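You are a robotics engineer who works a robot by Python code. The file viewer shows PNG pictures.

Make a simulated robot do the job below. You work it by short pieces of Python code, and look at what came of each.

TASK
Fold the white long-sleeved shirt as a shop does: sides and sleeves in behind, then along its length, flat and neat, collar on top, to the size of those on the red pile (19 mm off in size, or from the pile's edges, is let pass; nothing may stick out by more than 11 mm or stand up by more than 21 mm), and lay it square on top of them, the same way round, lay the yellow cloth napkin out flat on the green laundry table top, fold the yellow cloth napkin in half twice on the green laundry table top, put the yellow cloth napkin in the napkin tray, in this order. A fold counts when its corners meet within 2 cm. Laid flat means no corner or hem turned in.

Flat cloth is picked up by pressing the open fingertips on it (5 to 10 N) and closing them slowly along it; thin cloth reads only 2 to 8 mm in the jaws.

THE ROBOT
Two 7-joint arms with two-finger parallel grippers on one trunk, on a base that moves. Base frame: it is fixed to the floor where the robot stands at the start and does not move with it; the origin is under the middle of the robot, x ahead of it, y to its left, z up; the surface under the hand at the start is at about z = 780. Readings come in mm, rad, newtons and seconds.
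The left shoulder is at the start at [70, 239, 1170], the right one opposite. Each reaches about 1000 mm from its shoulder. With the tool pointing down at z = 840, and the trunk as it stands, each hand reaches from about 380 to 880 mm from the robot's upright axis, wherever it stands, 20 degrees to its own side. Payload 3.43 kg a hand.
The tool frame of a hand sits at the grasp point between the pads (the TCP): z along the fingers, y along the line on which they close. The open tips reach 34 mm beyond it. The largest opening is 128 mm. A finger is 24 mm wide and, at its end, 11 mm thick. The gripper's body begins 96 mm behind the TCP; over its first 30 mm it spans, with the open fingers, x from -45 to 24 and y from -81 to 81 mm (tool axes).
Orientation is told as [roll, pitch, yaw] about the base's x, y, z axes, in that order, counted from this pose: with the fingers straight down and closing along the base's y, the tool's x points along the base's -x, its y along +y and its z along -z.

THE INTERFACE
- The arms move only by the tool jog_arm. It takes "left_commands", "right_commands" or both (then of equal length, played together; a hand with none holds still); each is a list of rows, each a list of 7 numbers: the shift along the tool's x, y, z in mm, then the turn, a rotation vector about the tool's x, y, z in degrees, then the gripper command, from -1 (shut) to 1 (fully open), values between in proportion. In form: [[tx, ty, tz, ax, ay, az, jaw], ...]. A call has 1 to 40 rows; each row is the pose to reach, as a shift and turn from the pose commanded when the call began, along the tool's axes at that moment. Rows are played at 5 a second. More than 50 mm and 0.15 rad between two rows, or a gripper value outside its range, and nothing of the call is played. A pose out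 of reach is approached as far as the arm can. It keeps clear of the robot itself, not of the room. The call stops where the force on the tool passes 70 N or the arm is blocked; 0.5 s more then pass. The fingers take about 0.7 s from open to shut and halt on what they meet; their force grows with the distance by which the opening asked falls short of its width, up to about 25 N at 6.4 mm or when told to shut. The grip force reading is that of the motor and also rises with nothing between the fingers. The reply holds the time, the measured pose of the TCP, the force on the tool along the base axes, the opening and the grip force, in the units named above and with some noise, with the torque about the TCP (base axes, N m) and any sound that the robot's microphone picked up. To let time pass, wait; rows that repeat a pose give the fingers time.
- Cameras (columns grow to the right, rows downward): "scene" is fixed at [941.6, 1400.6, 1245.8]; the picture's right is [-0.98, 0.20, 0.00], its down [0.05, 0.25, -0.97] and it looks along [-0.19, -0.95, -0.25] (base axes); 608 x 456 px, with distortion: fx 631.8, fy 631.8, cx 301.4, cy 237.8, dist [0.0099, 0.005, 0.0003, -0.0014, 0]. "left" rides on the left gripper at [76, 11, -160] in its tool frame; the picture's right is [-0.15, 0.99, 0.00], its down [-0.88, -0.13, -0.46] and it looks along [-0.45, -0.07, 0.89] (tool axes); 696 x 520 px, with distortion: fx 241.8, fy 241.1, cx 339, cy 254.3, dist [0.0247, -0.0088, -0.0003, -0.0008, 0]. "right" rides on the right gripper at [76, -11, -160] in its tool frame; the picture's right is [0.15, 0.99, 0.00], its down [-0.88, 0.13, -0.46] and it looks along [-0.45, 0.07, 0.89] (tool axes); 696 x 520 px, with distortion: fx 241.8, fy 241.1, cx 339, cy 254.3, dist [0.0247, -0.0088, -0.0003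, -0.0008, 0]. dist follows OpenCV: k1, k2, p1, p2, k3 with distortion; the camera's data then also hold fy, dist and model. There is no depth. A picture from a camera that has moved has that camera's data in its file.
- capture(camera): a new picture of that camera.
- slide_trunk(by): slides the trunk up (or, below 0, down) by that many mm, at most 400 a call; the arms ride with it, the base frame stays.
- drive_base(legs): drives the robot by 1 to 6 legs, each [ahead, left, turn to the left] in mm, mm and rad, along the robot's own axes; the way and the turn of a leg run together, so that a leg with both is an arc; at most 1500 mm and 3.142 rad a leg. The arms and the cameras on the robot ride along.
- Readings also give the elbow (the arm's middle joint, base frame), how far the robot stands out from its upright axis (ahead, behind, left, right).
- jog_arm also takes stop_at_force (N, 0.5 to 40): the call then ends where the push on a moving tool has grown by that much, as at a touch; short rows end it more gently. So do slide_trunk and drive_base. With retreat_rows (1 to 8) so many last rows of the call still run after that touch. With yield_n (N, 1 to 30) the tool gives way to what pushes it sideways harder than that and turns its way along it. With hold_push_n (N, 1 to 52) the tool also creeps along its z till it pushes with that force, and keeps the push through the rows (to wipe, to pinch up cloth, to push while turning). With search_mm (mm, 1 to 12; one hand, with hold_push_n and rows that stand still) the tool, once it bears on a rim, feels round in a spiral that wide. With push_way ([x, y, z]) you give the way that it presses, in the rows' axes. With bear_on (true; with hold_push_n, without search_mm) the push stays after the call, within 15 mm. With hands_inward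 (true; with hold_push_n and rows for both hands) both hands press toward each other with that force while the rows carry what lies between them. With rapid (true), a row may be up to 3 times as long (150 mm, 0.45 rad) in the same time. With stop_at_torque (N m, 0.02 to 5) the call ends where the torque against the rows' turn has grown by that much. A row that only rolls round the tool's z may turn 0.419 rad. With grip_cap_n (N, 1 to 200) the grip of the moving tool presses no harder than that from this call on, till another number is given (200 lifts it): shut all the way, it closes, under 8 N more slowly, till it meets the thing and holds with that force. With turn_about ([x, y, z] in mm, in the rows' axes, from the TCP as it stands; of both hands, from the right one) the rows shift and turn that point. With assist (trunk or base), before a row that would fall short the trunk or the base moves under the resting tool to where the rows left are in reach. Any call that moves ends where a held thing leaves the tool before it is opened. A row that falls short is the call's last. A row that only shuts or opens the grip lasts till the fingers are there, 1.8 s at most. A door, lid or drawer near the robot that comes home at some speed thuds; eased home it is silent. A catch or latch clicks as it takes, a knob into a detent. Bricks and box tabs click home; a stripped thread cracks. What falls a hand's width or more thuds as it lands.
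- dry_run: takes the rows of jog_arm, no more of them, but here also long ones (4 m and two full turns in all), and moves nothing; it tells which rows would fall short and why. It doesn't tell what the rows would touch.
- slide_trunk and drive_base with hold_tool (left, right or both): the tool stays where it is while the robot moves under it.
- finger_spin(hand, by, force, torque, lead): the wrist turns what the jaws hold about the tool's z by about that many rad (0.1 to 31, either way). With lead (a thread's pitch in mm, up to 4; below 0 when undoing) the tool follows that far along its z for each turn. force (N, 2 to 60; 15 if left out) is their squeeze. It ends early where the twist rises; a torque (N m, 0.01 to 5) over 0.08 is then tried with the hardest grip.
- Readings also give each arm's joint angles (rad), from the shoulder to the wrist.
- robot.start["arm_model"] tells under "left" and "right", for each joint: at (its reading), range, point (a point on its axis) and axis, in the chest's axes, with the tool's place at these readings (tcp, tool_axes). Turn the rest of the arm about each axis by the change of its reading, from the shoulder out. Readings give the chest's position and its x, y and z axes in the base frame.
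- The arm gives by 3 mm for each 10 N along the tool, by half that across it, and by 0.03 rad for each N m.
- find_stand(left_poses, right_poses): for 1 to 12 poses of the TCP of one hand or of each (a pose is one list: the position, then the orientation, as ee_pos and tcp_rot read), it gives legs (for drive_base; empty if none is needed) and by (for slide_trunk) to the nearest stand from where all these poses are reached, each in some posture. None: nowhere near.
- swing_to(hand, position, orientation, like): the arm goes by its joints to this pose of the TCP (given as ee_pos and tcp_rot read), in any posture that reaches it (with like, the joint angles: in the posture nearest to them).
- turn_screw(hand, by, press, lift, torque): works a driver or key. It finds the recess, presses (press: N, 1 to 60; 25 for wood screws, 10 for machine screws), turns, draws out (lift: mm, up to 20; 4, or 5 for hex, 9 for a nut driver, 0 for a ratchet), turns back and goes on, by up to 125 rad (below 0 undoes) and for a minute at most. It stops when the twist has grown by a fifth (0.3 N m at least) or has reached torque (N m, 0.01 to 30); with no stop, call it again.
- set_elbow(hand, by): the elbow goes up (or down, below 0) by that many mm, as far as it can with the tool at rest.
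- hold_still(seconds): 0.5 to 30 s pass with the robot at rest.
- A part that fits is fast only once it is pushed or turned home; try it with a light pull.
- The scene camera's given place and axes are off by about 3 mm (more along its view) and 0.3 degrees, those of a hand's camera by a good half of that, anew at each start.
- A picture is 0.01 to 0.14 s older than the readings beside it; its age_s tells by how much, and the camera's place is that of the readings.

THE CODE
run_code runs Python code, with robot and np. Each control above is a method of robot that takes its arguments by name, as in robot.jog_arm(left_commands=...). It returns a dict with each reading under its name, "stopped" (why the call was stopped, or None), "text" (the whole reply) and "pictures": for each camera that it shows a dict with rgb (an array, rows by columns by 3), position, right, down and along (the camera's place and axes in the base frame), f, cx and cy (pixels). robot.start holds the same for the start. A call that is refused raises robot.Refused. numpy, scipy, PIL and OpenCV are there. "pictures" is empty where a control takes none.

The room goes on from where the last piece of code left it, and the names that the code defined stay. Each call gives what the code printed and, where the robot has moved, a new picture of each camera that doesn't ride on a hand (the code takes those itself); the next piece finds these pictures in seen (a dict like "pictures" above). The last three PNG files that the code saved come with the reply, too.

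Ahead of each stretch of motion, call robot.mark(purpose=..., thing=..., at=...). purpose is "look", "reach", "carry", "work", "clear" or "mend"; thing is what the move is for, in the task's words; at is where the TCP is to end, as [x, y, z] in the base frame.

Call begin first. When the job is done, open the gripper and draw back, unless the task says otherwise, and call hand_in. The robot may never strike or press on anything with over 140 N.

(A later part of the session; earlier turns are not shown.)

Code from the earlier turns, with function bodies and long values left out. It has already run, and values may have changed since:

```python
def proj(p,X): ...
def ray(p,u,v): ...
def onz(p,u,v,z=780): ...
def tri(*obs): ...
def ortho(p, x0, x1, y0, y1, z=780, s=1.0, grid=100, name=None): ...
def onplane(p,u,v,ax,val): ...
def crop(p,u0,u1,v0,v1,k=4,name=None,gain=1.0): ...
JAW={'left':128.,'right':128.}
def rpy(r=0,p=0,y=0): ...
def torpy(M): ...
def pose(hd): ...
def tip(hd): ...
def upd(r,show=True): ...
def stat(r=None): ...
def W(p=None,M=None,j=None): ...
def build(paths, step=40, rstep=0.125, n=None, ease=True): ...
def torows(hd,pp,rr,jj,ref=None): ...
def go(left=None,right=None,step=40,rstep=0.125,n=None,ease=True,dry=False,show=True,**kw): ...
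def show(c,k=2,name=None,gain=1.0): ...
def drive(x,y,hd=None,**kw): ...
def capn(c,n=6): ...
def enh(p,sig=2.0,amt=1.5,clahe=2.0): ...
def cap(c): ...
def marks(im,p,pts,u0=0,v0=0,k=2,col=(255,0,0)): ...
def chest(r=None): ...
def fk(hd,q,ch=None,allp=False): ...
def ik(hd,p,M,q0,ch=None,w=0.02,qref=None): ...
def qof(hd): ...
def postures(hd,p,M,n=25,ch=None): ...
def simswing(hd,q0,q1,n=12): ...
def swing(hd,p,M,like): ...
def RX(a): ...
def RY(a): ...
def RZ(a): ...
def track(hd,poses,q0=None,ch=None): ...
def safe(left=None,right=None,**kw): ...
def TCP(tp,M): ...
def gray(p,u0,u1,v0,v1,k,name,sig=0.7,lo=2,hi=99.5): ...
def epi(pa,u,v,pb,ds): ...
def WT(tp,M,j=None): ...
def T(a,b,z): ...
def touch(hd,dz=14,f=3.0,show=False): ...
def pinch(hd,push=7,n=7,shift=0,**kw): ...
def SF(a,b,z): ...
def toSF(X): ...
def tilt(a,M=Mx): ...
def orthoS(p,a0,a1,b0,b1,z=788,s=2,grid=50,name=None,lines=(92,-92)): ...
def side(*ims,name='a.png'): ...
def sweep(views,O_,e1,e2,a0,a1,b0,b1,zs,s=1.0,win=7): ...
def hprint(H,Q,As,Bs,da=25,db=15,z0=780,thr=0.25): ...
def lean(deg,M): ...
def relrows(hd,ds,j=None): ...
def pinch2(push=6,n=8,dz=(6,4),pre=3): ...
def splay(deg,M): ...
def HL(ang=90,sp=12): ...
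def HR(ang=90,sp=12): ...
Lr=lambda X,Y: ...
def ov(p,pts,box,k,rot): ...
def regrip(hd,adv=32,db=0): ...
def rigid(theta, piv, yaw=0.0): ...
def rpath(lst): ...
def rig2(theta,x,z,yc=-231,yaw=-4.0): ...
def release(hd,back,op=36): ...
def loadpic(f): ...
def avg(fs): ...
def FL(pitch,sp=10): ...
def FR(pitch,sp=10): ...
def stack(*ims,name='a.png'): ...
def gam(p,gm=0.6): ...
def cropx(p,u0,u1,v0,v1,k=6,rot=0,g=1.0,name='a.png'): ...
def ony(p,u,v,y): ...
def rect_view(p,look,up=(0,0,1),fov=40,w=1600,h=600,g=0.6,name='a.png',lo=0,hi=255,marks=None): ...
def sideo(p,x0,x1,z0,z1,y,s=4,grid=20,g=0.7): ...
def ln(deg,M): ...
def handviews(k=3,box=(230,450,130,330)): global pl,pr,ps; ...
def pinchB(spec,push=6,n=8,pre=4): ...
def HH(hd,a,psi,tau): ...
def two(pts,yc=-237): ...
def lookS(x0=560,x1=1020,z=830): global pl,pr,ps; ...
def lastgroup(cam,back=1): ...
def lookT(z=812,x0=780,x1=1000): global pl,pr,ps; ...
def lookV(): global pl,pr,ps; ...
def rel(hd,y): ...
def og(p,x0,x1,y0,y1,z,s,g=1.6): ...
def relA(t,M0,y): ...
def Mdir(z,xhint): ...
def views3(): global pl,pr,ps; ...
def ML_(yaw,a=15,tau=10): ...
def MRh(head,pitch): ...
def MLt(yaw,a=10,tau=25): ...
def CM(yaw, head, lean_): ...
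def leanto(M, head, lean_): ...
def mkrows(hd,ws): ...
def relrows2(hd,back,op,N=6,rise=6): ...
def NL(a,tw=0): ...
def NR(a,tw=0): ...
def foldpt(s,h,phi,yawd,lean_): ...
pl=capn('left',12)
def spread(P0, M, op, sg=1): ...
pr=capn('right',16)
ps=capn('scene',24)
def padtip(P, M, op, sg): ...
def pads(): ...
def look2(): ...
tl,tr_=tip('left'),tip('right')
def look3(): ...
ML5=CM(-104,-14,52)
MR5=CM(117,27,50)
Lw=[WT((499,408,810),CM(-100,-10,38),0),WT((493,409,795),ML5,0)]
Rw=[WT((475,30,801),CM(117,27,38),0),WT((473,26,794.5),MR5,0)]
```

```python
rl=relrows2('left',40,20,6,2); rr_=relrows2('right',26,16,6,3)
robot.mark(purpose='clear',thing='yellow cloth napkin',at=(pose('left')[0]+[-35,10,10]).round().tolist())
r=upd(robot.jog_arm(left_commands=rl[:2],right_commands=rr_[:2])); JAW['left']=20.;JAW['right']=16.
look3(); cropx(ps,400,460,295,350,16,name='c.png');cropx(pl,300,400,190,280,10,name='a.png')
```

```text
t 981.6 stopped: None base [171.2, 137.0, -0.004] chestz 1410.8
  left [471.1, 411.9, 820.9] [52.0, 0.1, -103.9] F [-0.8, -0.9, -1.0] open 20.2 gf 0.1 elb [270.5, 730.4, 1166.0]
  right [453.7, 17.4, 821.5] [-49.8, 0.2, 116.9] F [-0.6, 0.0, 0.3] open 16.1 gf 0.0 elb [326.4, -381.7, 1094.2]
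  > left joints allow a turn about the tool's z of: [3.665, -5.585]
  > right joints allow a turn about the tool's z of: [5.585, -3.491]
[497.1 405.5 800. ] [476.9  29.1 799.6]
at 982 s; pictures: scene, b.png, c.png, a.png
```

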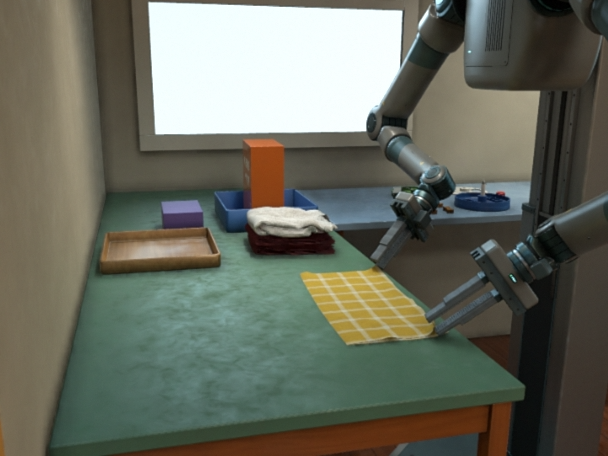

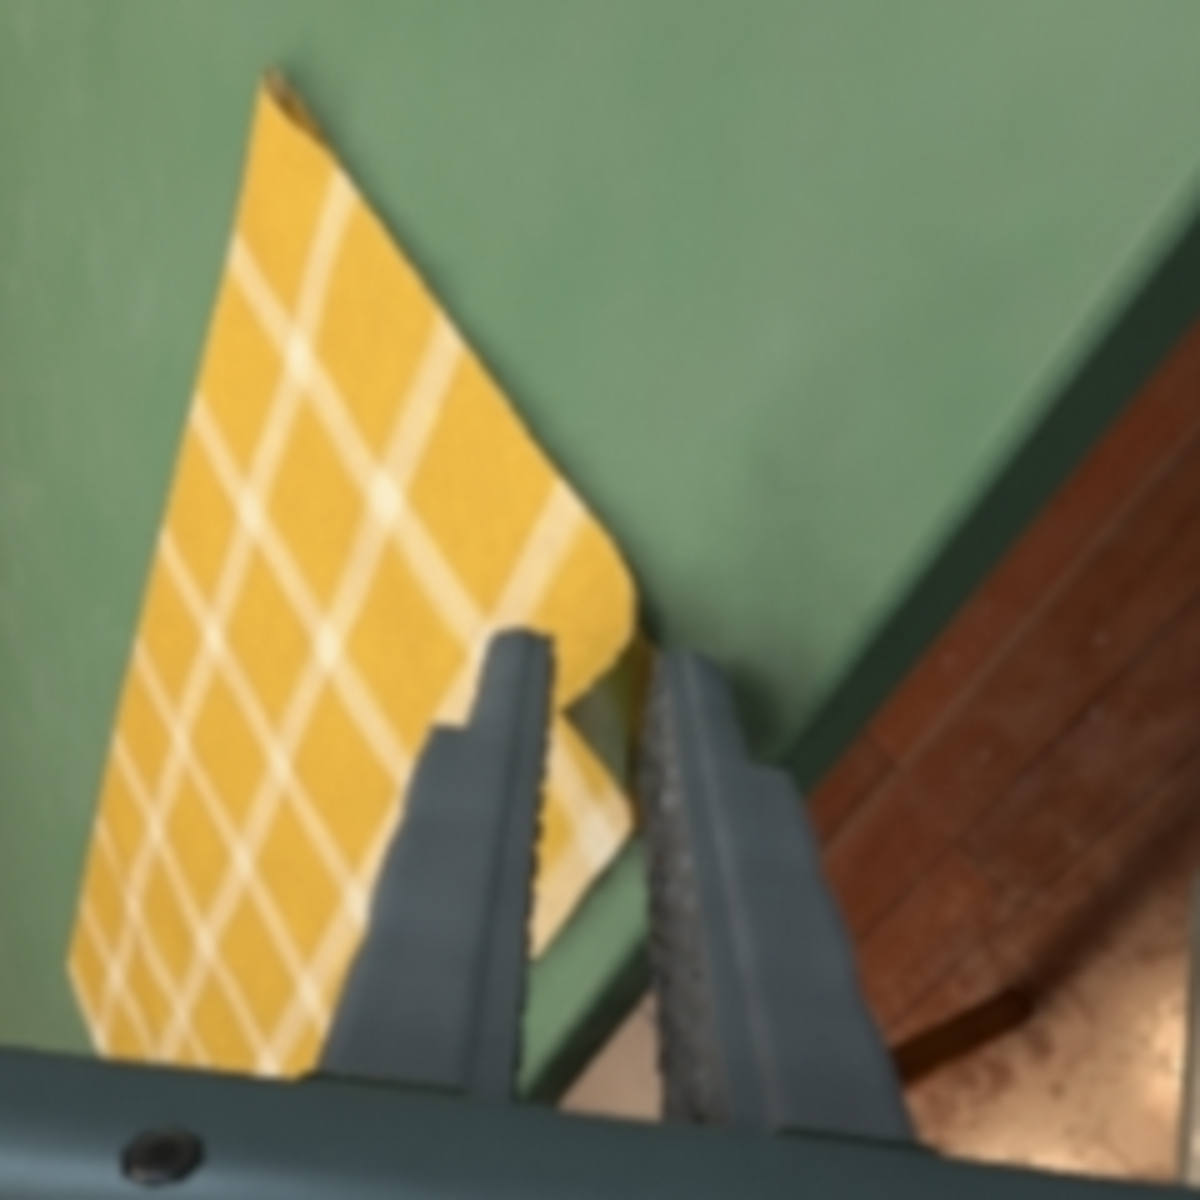

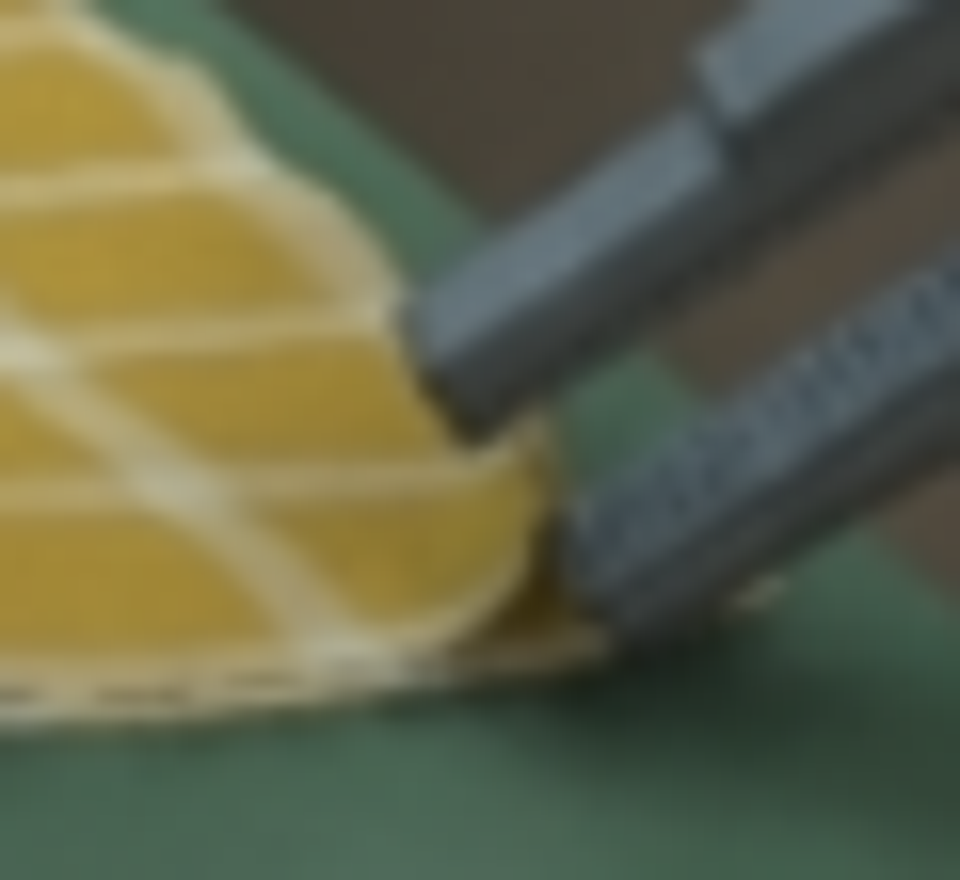

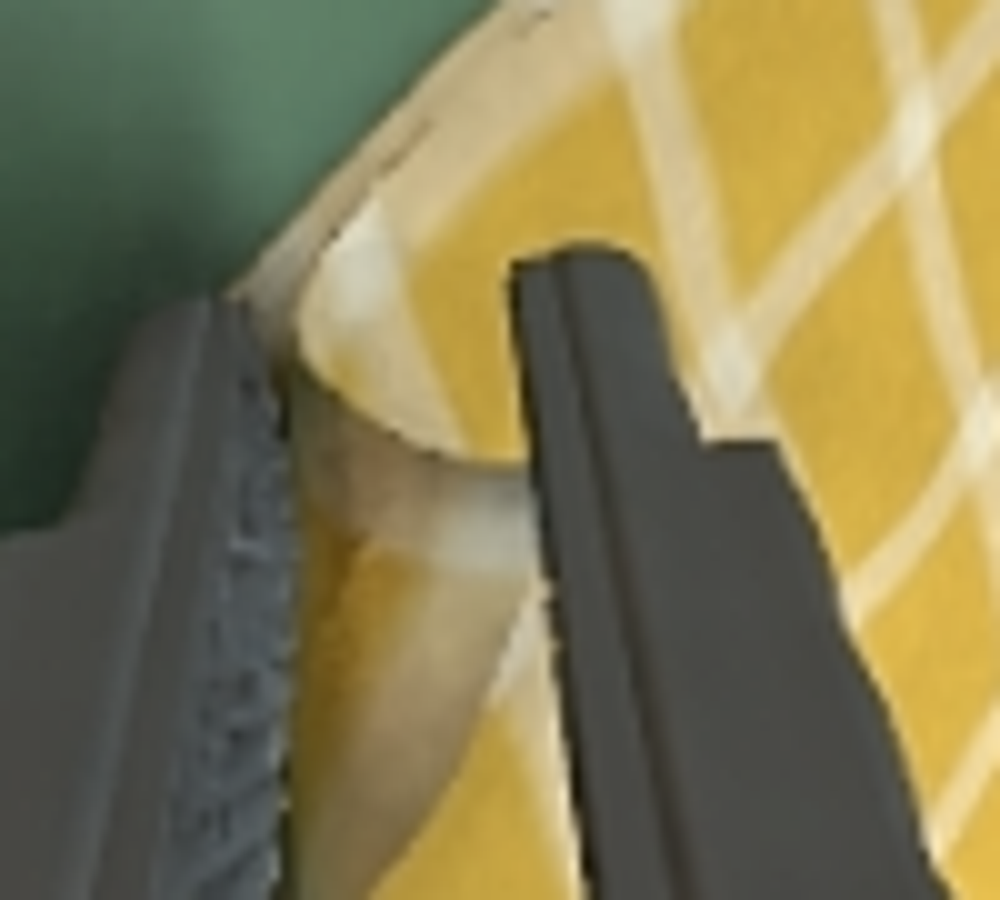

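```python
def totool(hd,X):
    p,M=pose(hd); return ((np.array(X)-p)@M-[0,0,34]).round(1)
def onplane(p,u,v,P0,n):
    d=ray(p,u,v); return p['position']+d*((P0-p['position'])@n)/(d@n)
pL,ML=pose('left'); pR,MR=pose('right')
print('L y axis',ML[:,1],'R y',MR[:,1])
for nm,(u,v) in dict(c1=(352.5,237.5),c2=(345,236),c3=(335,230),c4=(330,223),c5=(338,209)).items():
    for y in (402,406,410):
        X=onplane(pl,u,v,np.array([0,y,0.]),np.array([0,1.,0])); print(nm,X.round(1),totool('left',X),((proj(ps,X)-[400,295])*16).round())
X=onplane(pr,220+560/5,90+712/5,pR-MR[:,1]*8,MR[:,1]); print('R tip on pad',X.round(1),totool('right',X))
ps=capn('scene',24); cropx(ps,400,460,295,350,16,name='c.png'); cropx(ps,350,400,245,290,18,name='b.png'); cropx(capn('right',12),300,380,190,280,11,name='a.png')
```

```text
L y axis [ 0.59698522 -0.1491113   0.78827309] R y [-0.57443944 -0.29464526 -0.76367762]
c1 [497.1 402.  815.1] [-3.4 12.4 -8.6] [486. 393.]
c1 [492.8 406.  819.1] [ -0.5  12.4 -15.2] [539. 369.]
c1 [488.4 410.  823.2] [  2.3  12.4 -21.8] [592. 345.]
c2 [497.5 402.  806.9] [-3.3  6.2 -3.3] [479. 461.]
c2 [493.1 406.  811.3] [ -0.5   6.4 -10.1] [532. 435.]
c2 [488.7 410.  815.6] [  2.4   6.7 -16.9] [585. 409.]
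c3 [503.4 402.  791.4] [-1.9 -2.5 10.7] [424. 592.]
c3 [498.8 406.  796.3] [ 0.9 -2.   3.4] [478. 562.]
c3 [494.2 410.  801.2] [ 3.7 -1.4 -3.9] [533. 532.]
c4 [512.4 402.  778.5] [ 0.2 -7.3 25.6] [342. 704.]
c4 [507.5 406.  783.9] [ 2.9 -6.6 17.8] [399. 671.]
c4 [502.6 410.  789.2] [ 5.6 -5.9 10. ] [456. 637.]
c5 [536.7 402.  771. ] [ 6.   1.3 48.8] [137. 783.]
c5 [531.  406.  776.7] [ 8.5  1.7 40.2] [200. 747.]
c5 [525.2 410.  782.3] [11.1  2.2 31.5] [264. 711.]
R tip on pad [420.4 -53.3 884.3] [  48.3   -8.  -121.5]
at 982 s; pictures: c.png, b.png, a.png
```

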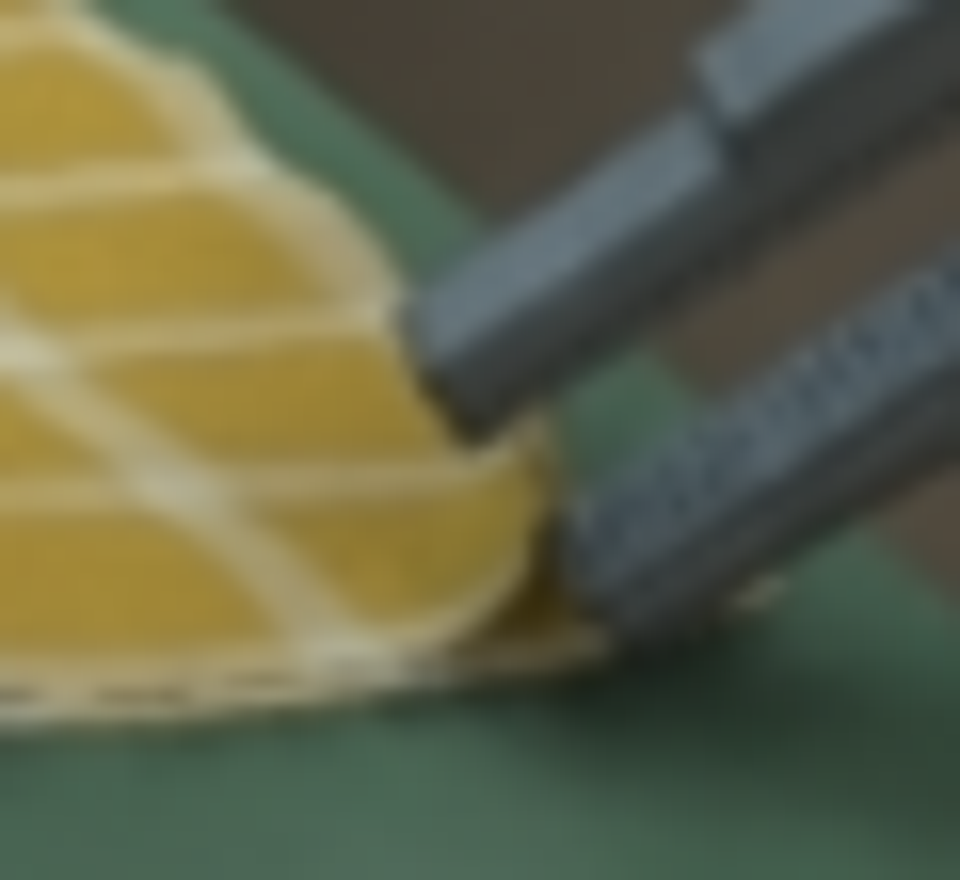

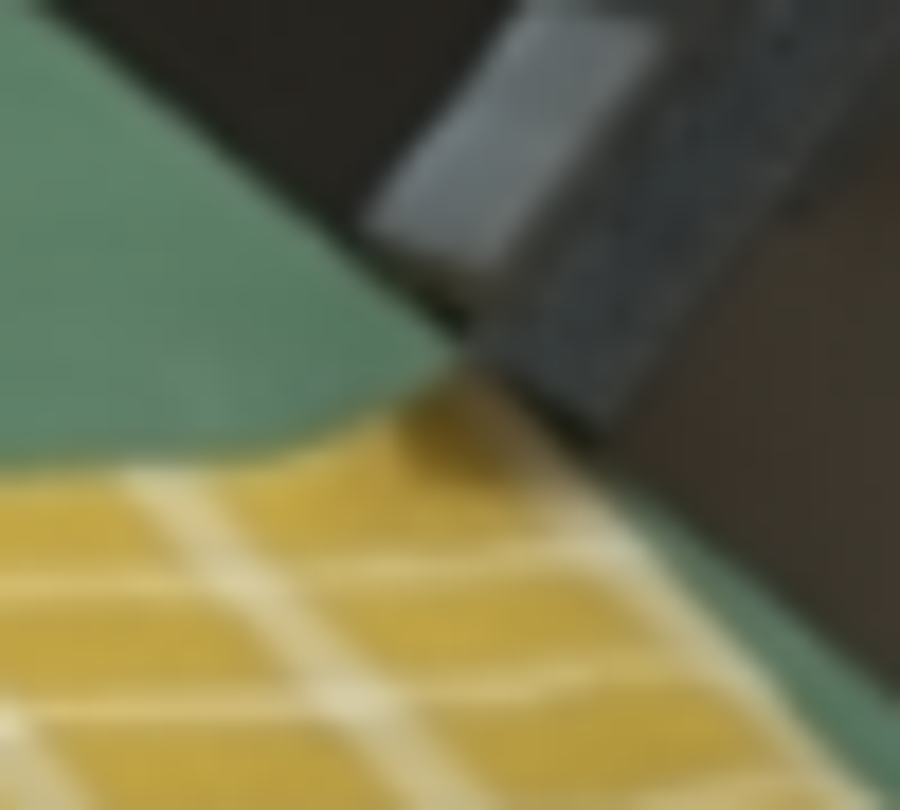

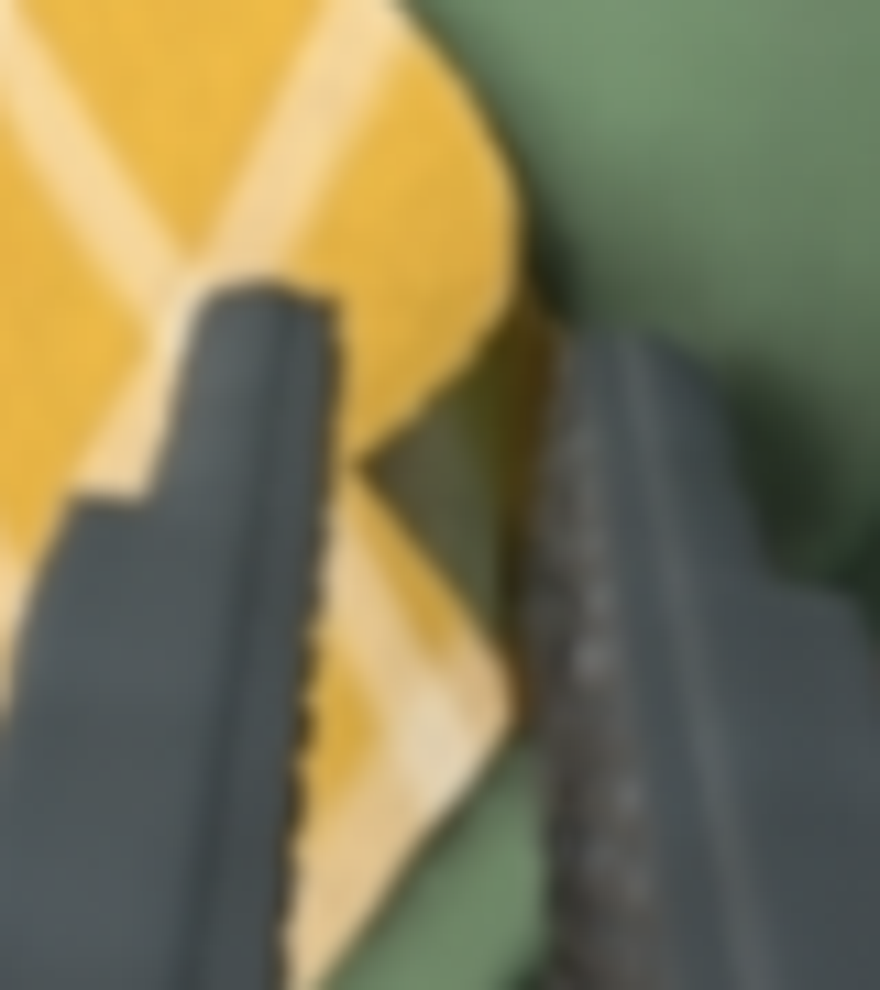

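```python
def LP(P,lean,op): M=CM(-104,-14,lean); return WT(padtip(P,M,op,1),M,op)
def RP(P,lean,op): M=CM(117,27,lean); return WT(padtip(P,M,op,-1),M,op)
Lw=[LP((517,400,818),38,36),LP((515,399,799),10,40),LP((493,403,797),4,40),LP((477,405,792),1,40),LP((466,406,786),-1,40)]
Rw=[RP((496,39,814),38,32),RP((496,40,796),10,36),RP((483,33,793),4,36),RP((474,29,789),1,36),RP((467,26,786),-1,36)]
# the outer fingers rise as the hands come upright
for w,sg,op in [(w,1,w[2]) for w in Lw]+[(w,-1,w[2]) for w in Rw]:
    print((w[0]+34*w[1][:,2]-sg*w[1][:,1]*(op/2+11)).round())
r=go(left=Lw,right=Rw,step=8,dry=True)
```

```text
[481. 409. 789.]
[466. 411. 790.]
[444. 415. 793.]
[428. 417. 791.]
[417. 418. 787.]
[466.  24. 788.]
[455.  19. 788.]
[441.  12. 790.]
[432.   8. 788.]
[425.   5. 787.]
dry 13 every row is in reach
at 982 s; pictures: scene
```

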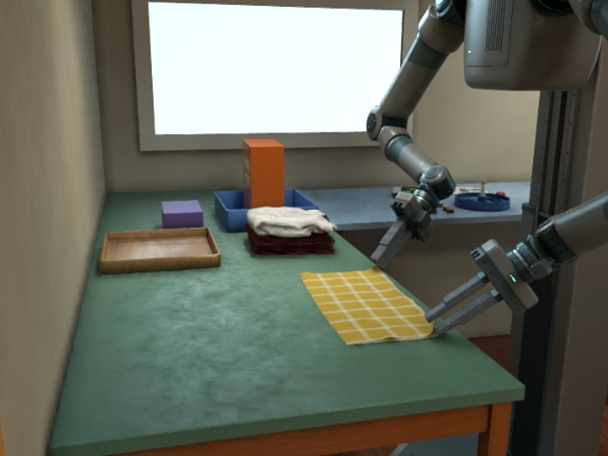

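```python
robot.mark(purpose='mend',thing='yellow cloth napkin',at=Lw[-1][0].round().tolist())
go(left=Lw[:4],right=Rw[:4],step=8)
look2()
```

```text
t 984.6 stopped: None base [171.2, 137.0, -0.004] chestz 1409.4
  left [458.1, 411.0, 825.9] [1.3, -0.1, -103.9] F [-0.2, 0.6, 0.3] open 40.1 gf 0.0 elb [386.7, 719.6, 1192.5]
  right [458.4, 21.1, 823.4] [-1.2, -0.1, 117.2] F [0.6, -0.4, -0.2] open 35.4 gf 0.0 elb [463.1, -314.9, 1111.4]
  > left joints allow a turn about the tool's z of: [3.142, -5.061]
  > right joints allow a turn about the tool's z of: [4.887, -3.316]
left pad edge [478.3 405.9 792.4]
right pad edge [474.7  29.6 789.8]
at 985 s; pictures: scene, a.png, b.png, c.png
```

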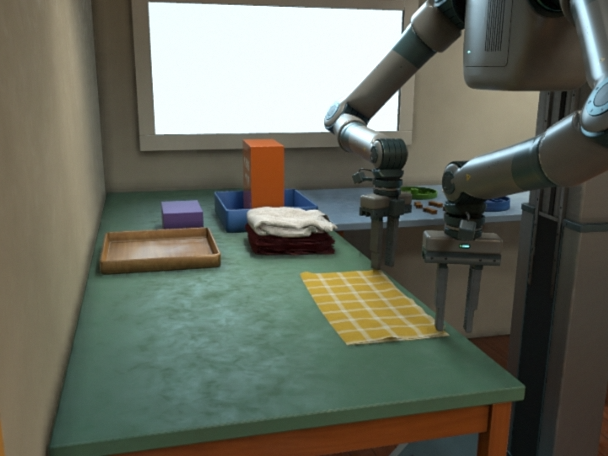

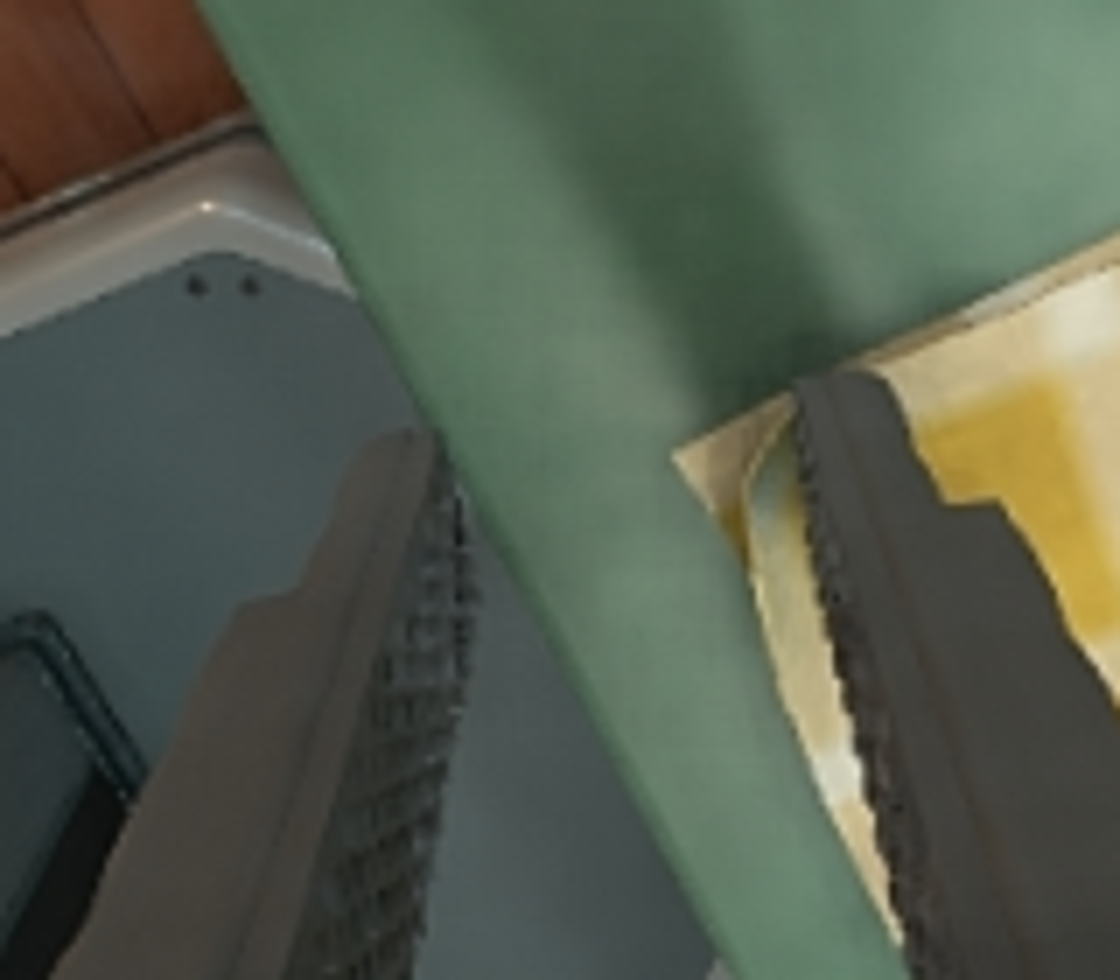

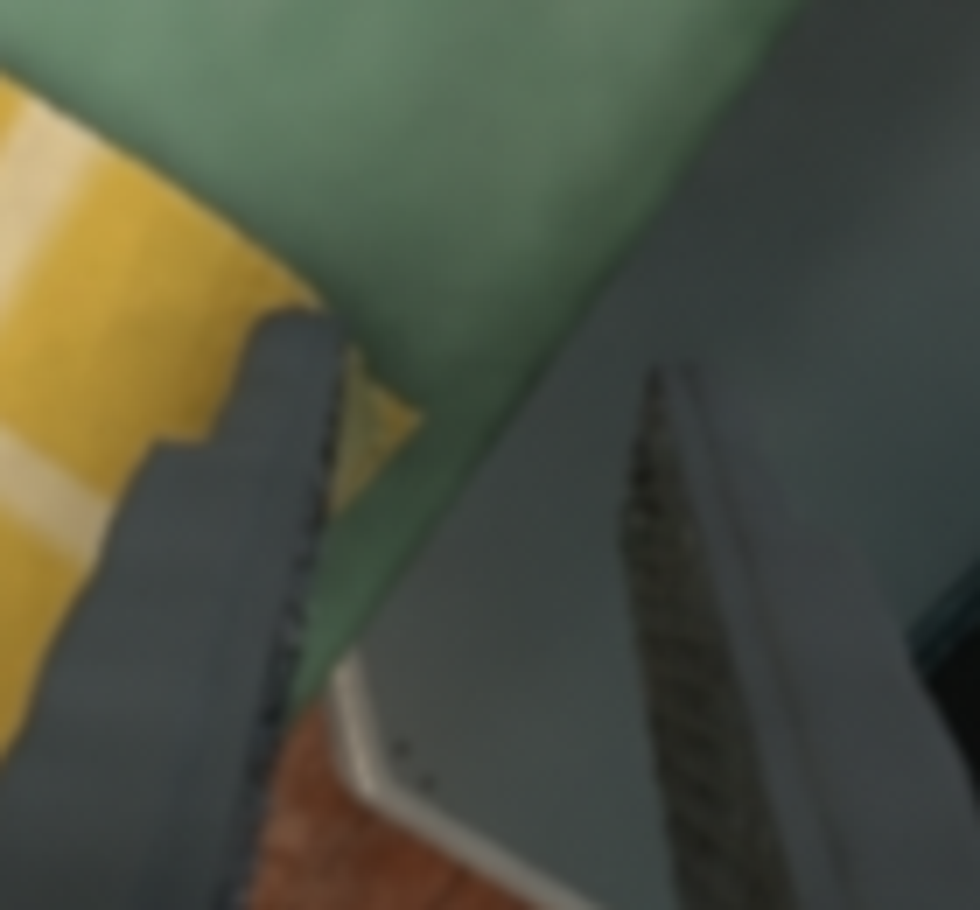

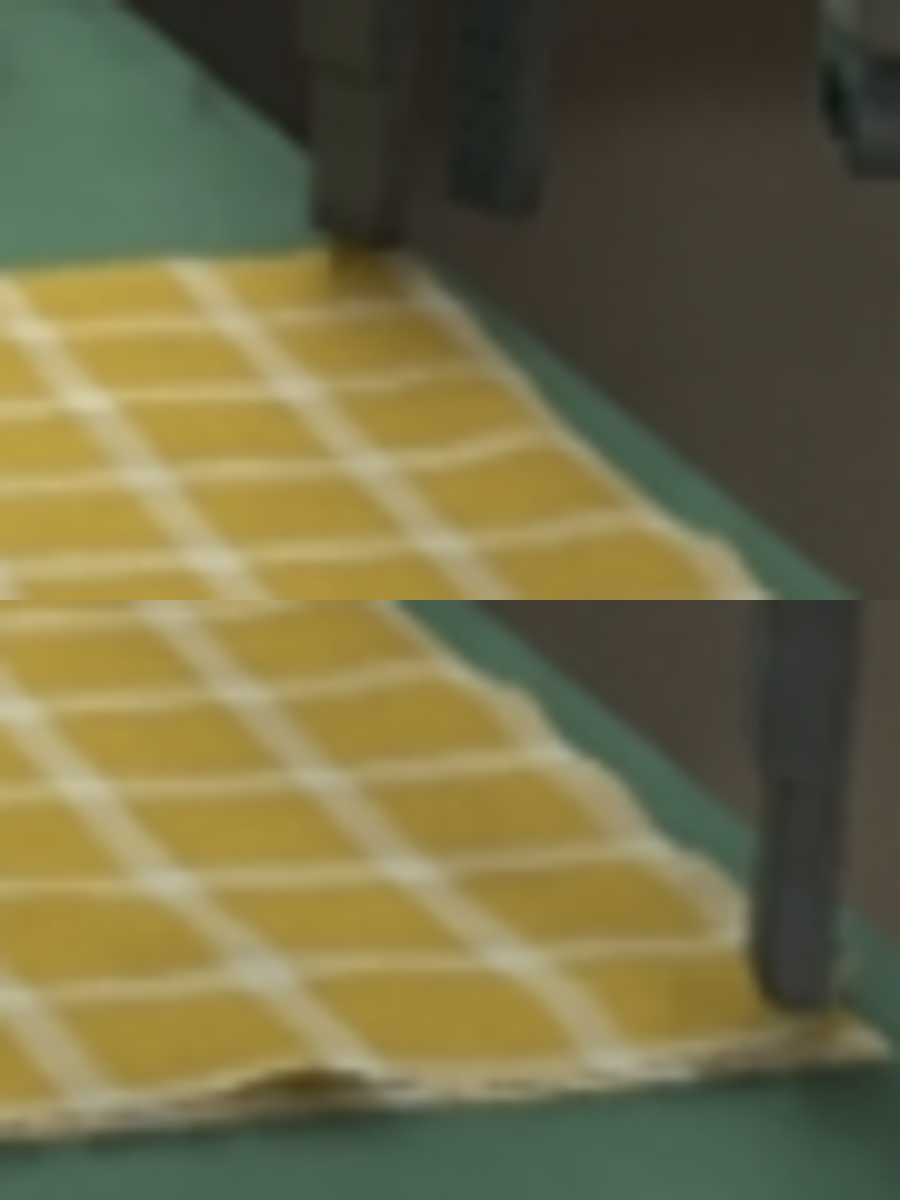

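```python
Lw=[LP((469,407,790),0,40),LP((462,408,786.5),-1,40),LP((461,408,782),-1,40)]
Rw=[RP((469,27,788),0,36),RP((463,24,786),-1,36),RP((462,24,781.5),-1,36)]
robot.mark(purpose='mend',thing='yellow cloth napkin',at=Lw[-1][0].round().tolist())
go(left=Lw,right=Rw,n=6)
r=upd(robot.hold_still(seconds=2.0))
look2()
```

```text
t 986.0 stopped: None base [171.2, 137.0, -0.004] chestz 1409.5
  left [441.1, 413.7, 816.6] [-1.0, 0.2, -103.9] F [-0.1, 0.4, 0.8] open 40.2 gf 0.1 elb [388.8, 713.4, 1190.7]
  right [446.2, 14.8, 816.0] [0.7, 0.2, 117.2] F [0.0, 0.2, 2.2] open 35.4 gf 0.1 elb [457.4, -317.1, 1107.6]
  > left joints allow a turn about the tool's z of: [3.142, -5.061]
  > right joints allow a turn about the tool's z of: [4.887, -3.316]
t 988.0 stopped: None base [171.2, 137.0, -0.004] chestz 1409.4
  left [441.3, 413.7, 816.7] [-1.0, 0.1, -103.9] F [-0.3, 0.0, -0.1] open 40.2 gf 0.1 elb [388.8, 713.4, 1190.7]
  right [446.2, 14.8, 815.9] [0.7, 0.1, 117.1] F [-0.2, 0.0, 2.7] open 35.4 gf 0.1 elb [457.4, -317.1, 1107.6]
left pad edge [460.3 409.1 782.4]
right pad edge [461.7  22.7 781.7]
at 988 s; pictures: scene, a.png, b.png, c.png
```

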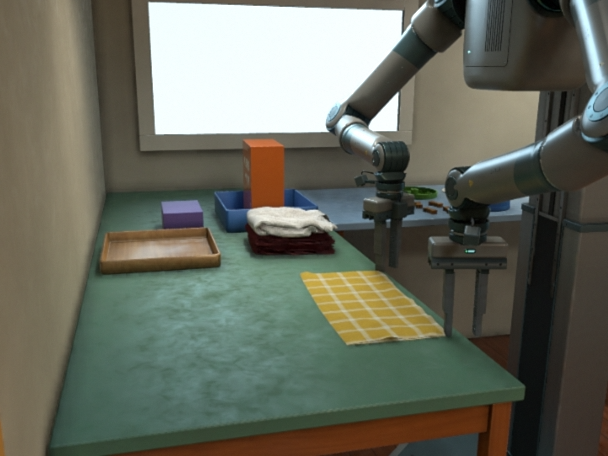

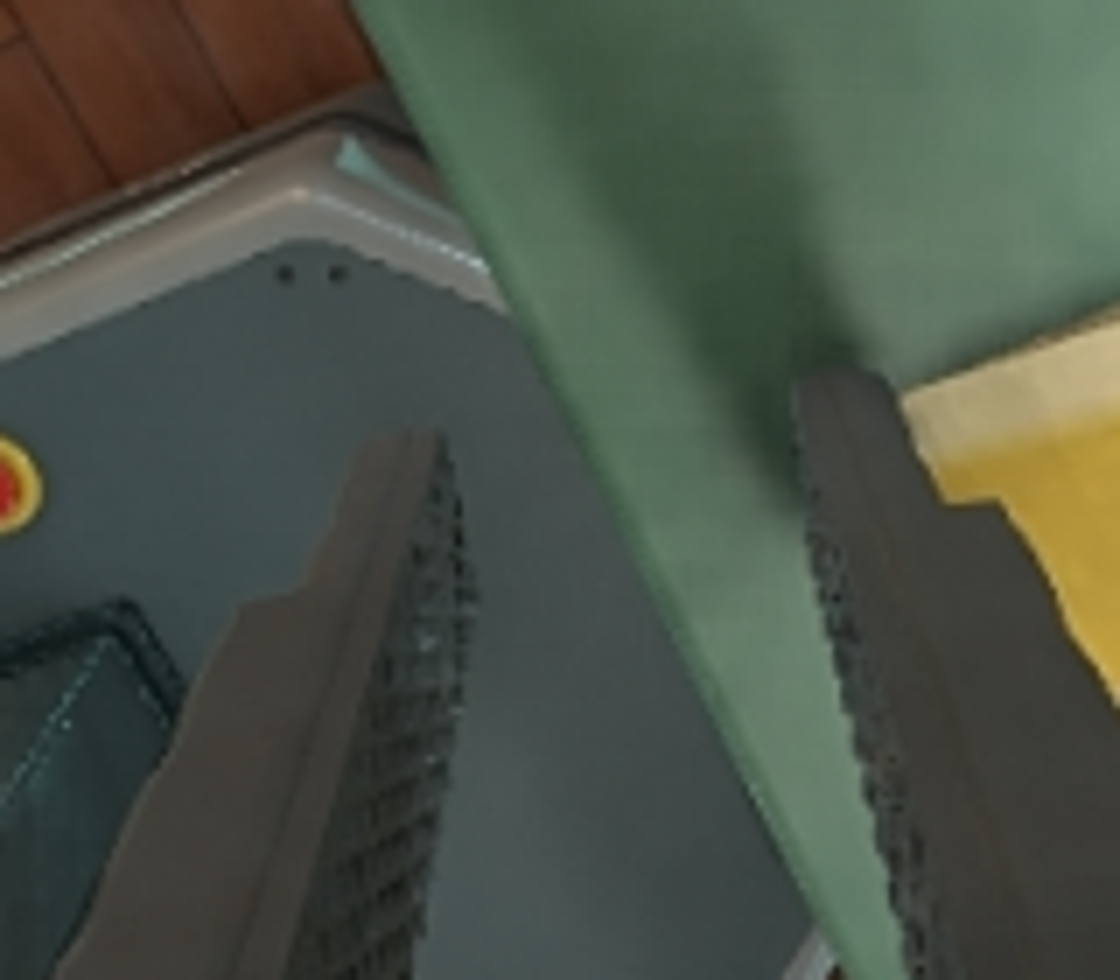

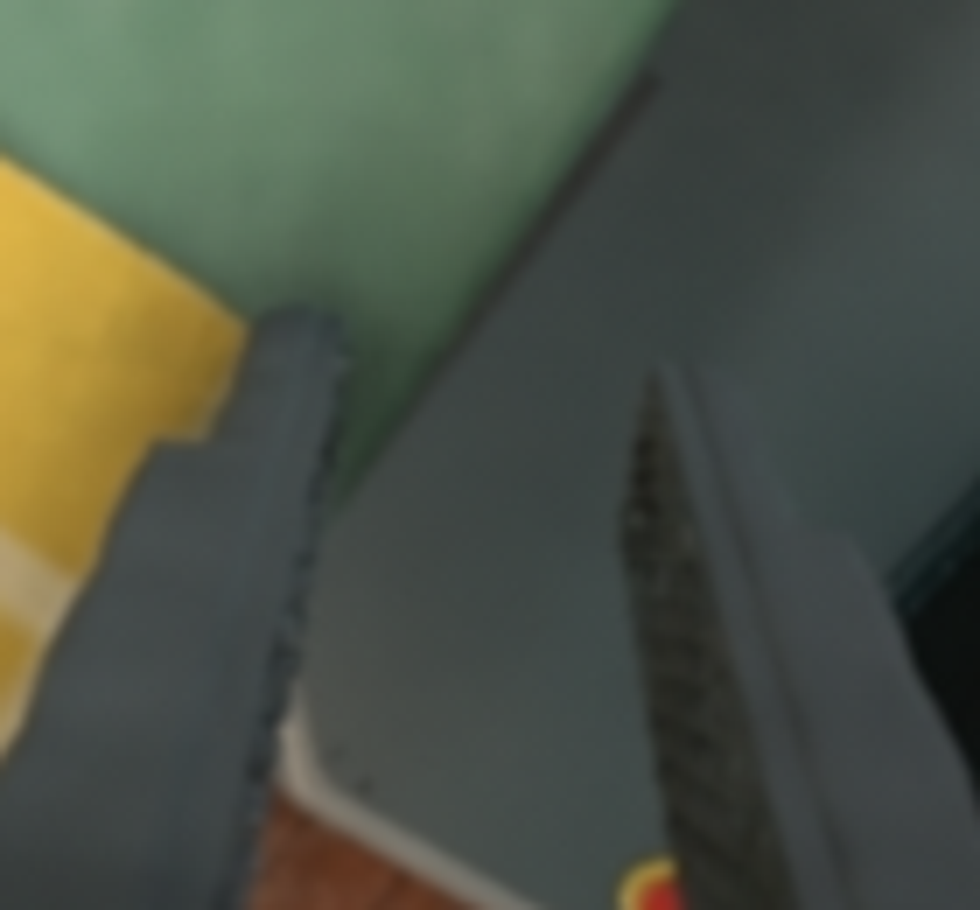

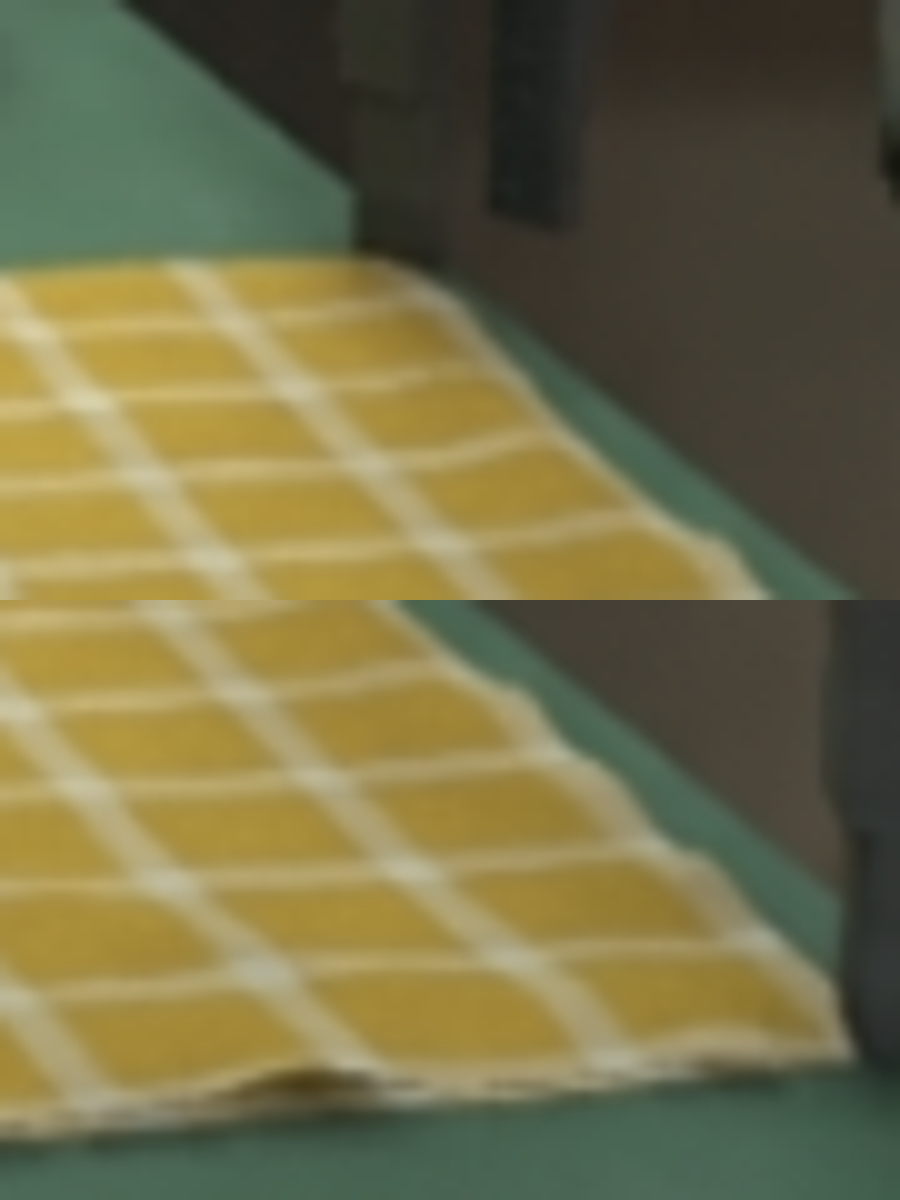

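```python
tl,tr_=tip('left'),tip('right'); ML=pose('left')[1]; MR=pose('right')[1]
Lw=[WT(tl+[0,0,14],ML,40),WT(tl+[4,0,45],ML,40)]
Rw=[WT(tr_+[0,0,14],MR,36),WT(tr_+[4,0,45],MR,36)]
robot.mark(purpose='clear',thing='yellow cloth napkin',at=Lw[-1][0].round().tolist())
go(left=Lw,right=Rw,n=5)
look2()
cropx(pl,300,480,150,330,6,name='a.png');cropx(pr,220,400,150,330,6,name='b.png')
```

```text
t 989.4 stopped: None base [171.2, 137.0, -0.004] chestz 1409.4
  left [446.9, 413.0, 862.2] [-1.0, 0.1, -103.9] F [0.4, -0.2, -0.8] open 40.0 gf 0.0 elb [387.4, 726.5, 1207.0]
  right [451.6, 13.9, 860.5] [0.9, 0.2, 117.0] F [-0.2, 0.6, 0.1] open 35.4 gf 0.0 elb [472.1, -322.0, 1122.0]
  > left joints allow a turn about the tool's z of: [3.142, -5.061]
  > right joints allow a turn about the tool's z of: [4.887, -3.316]
left pad edge [465.8 408.4 827.9]
right pad edge [467.   21.6 826.2]
at 989 s; pictures: scene, c.png, a.png, b.png
```

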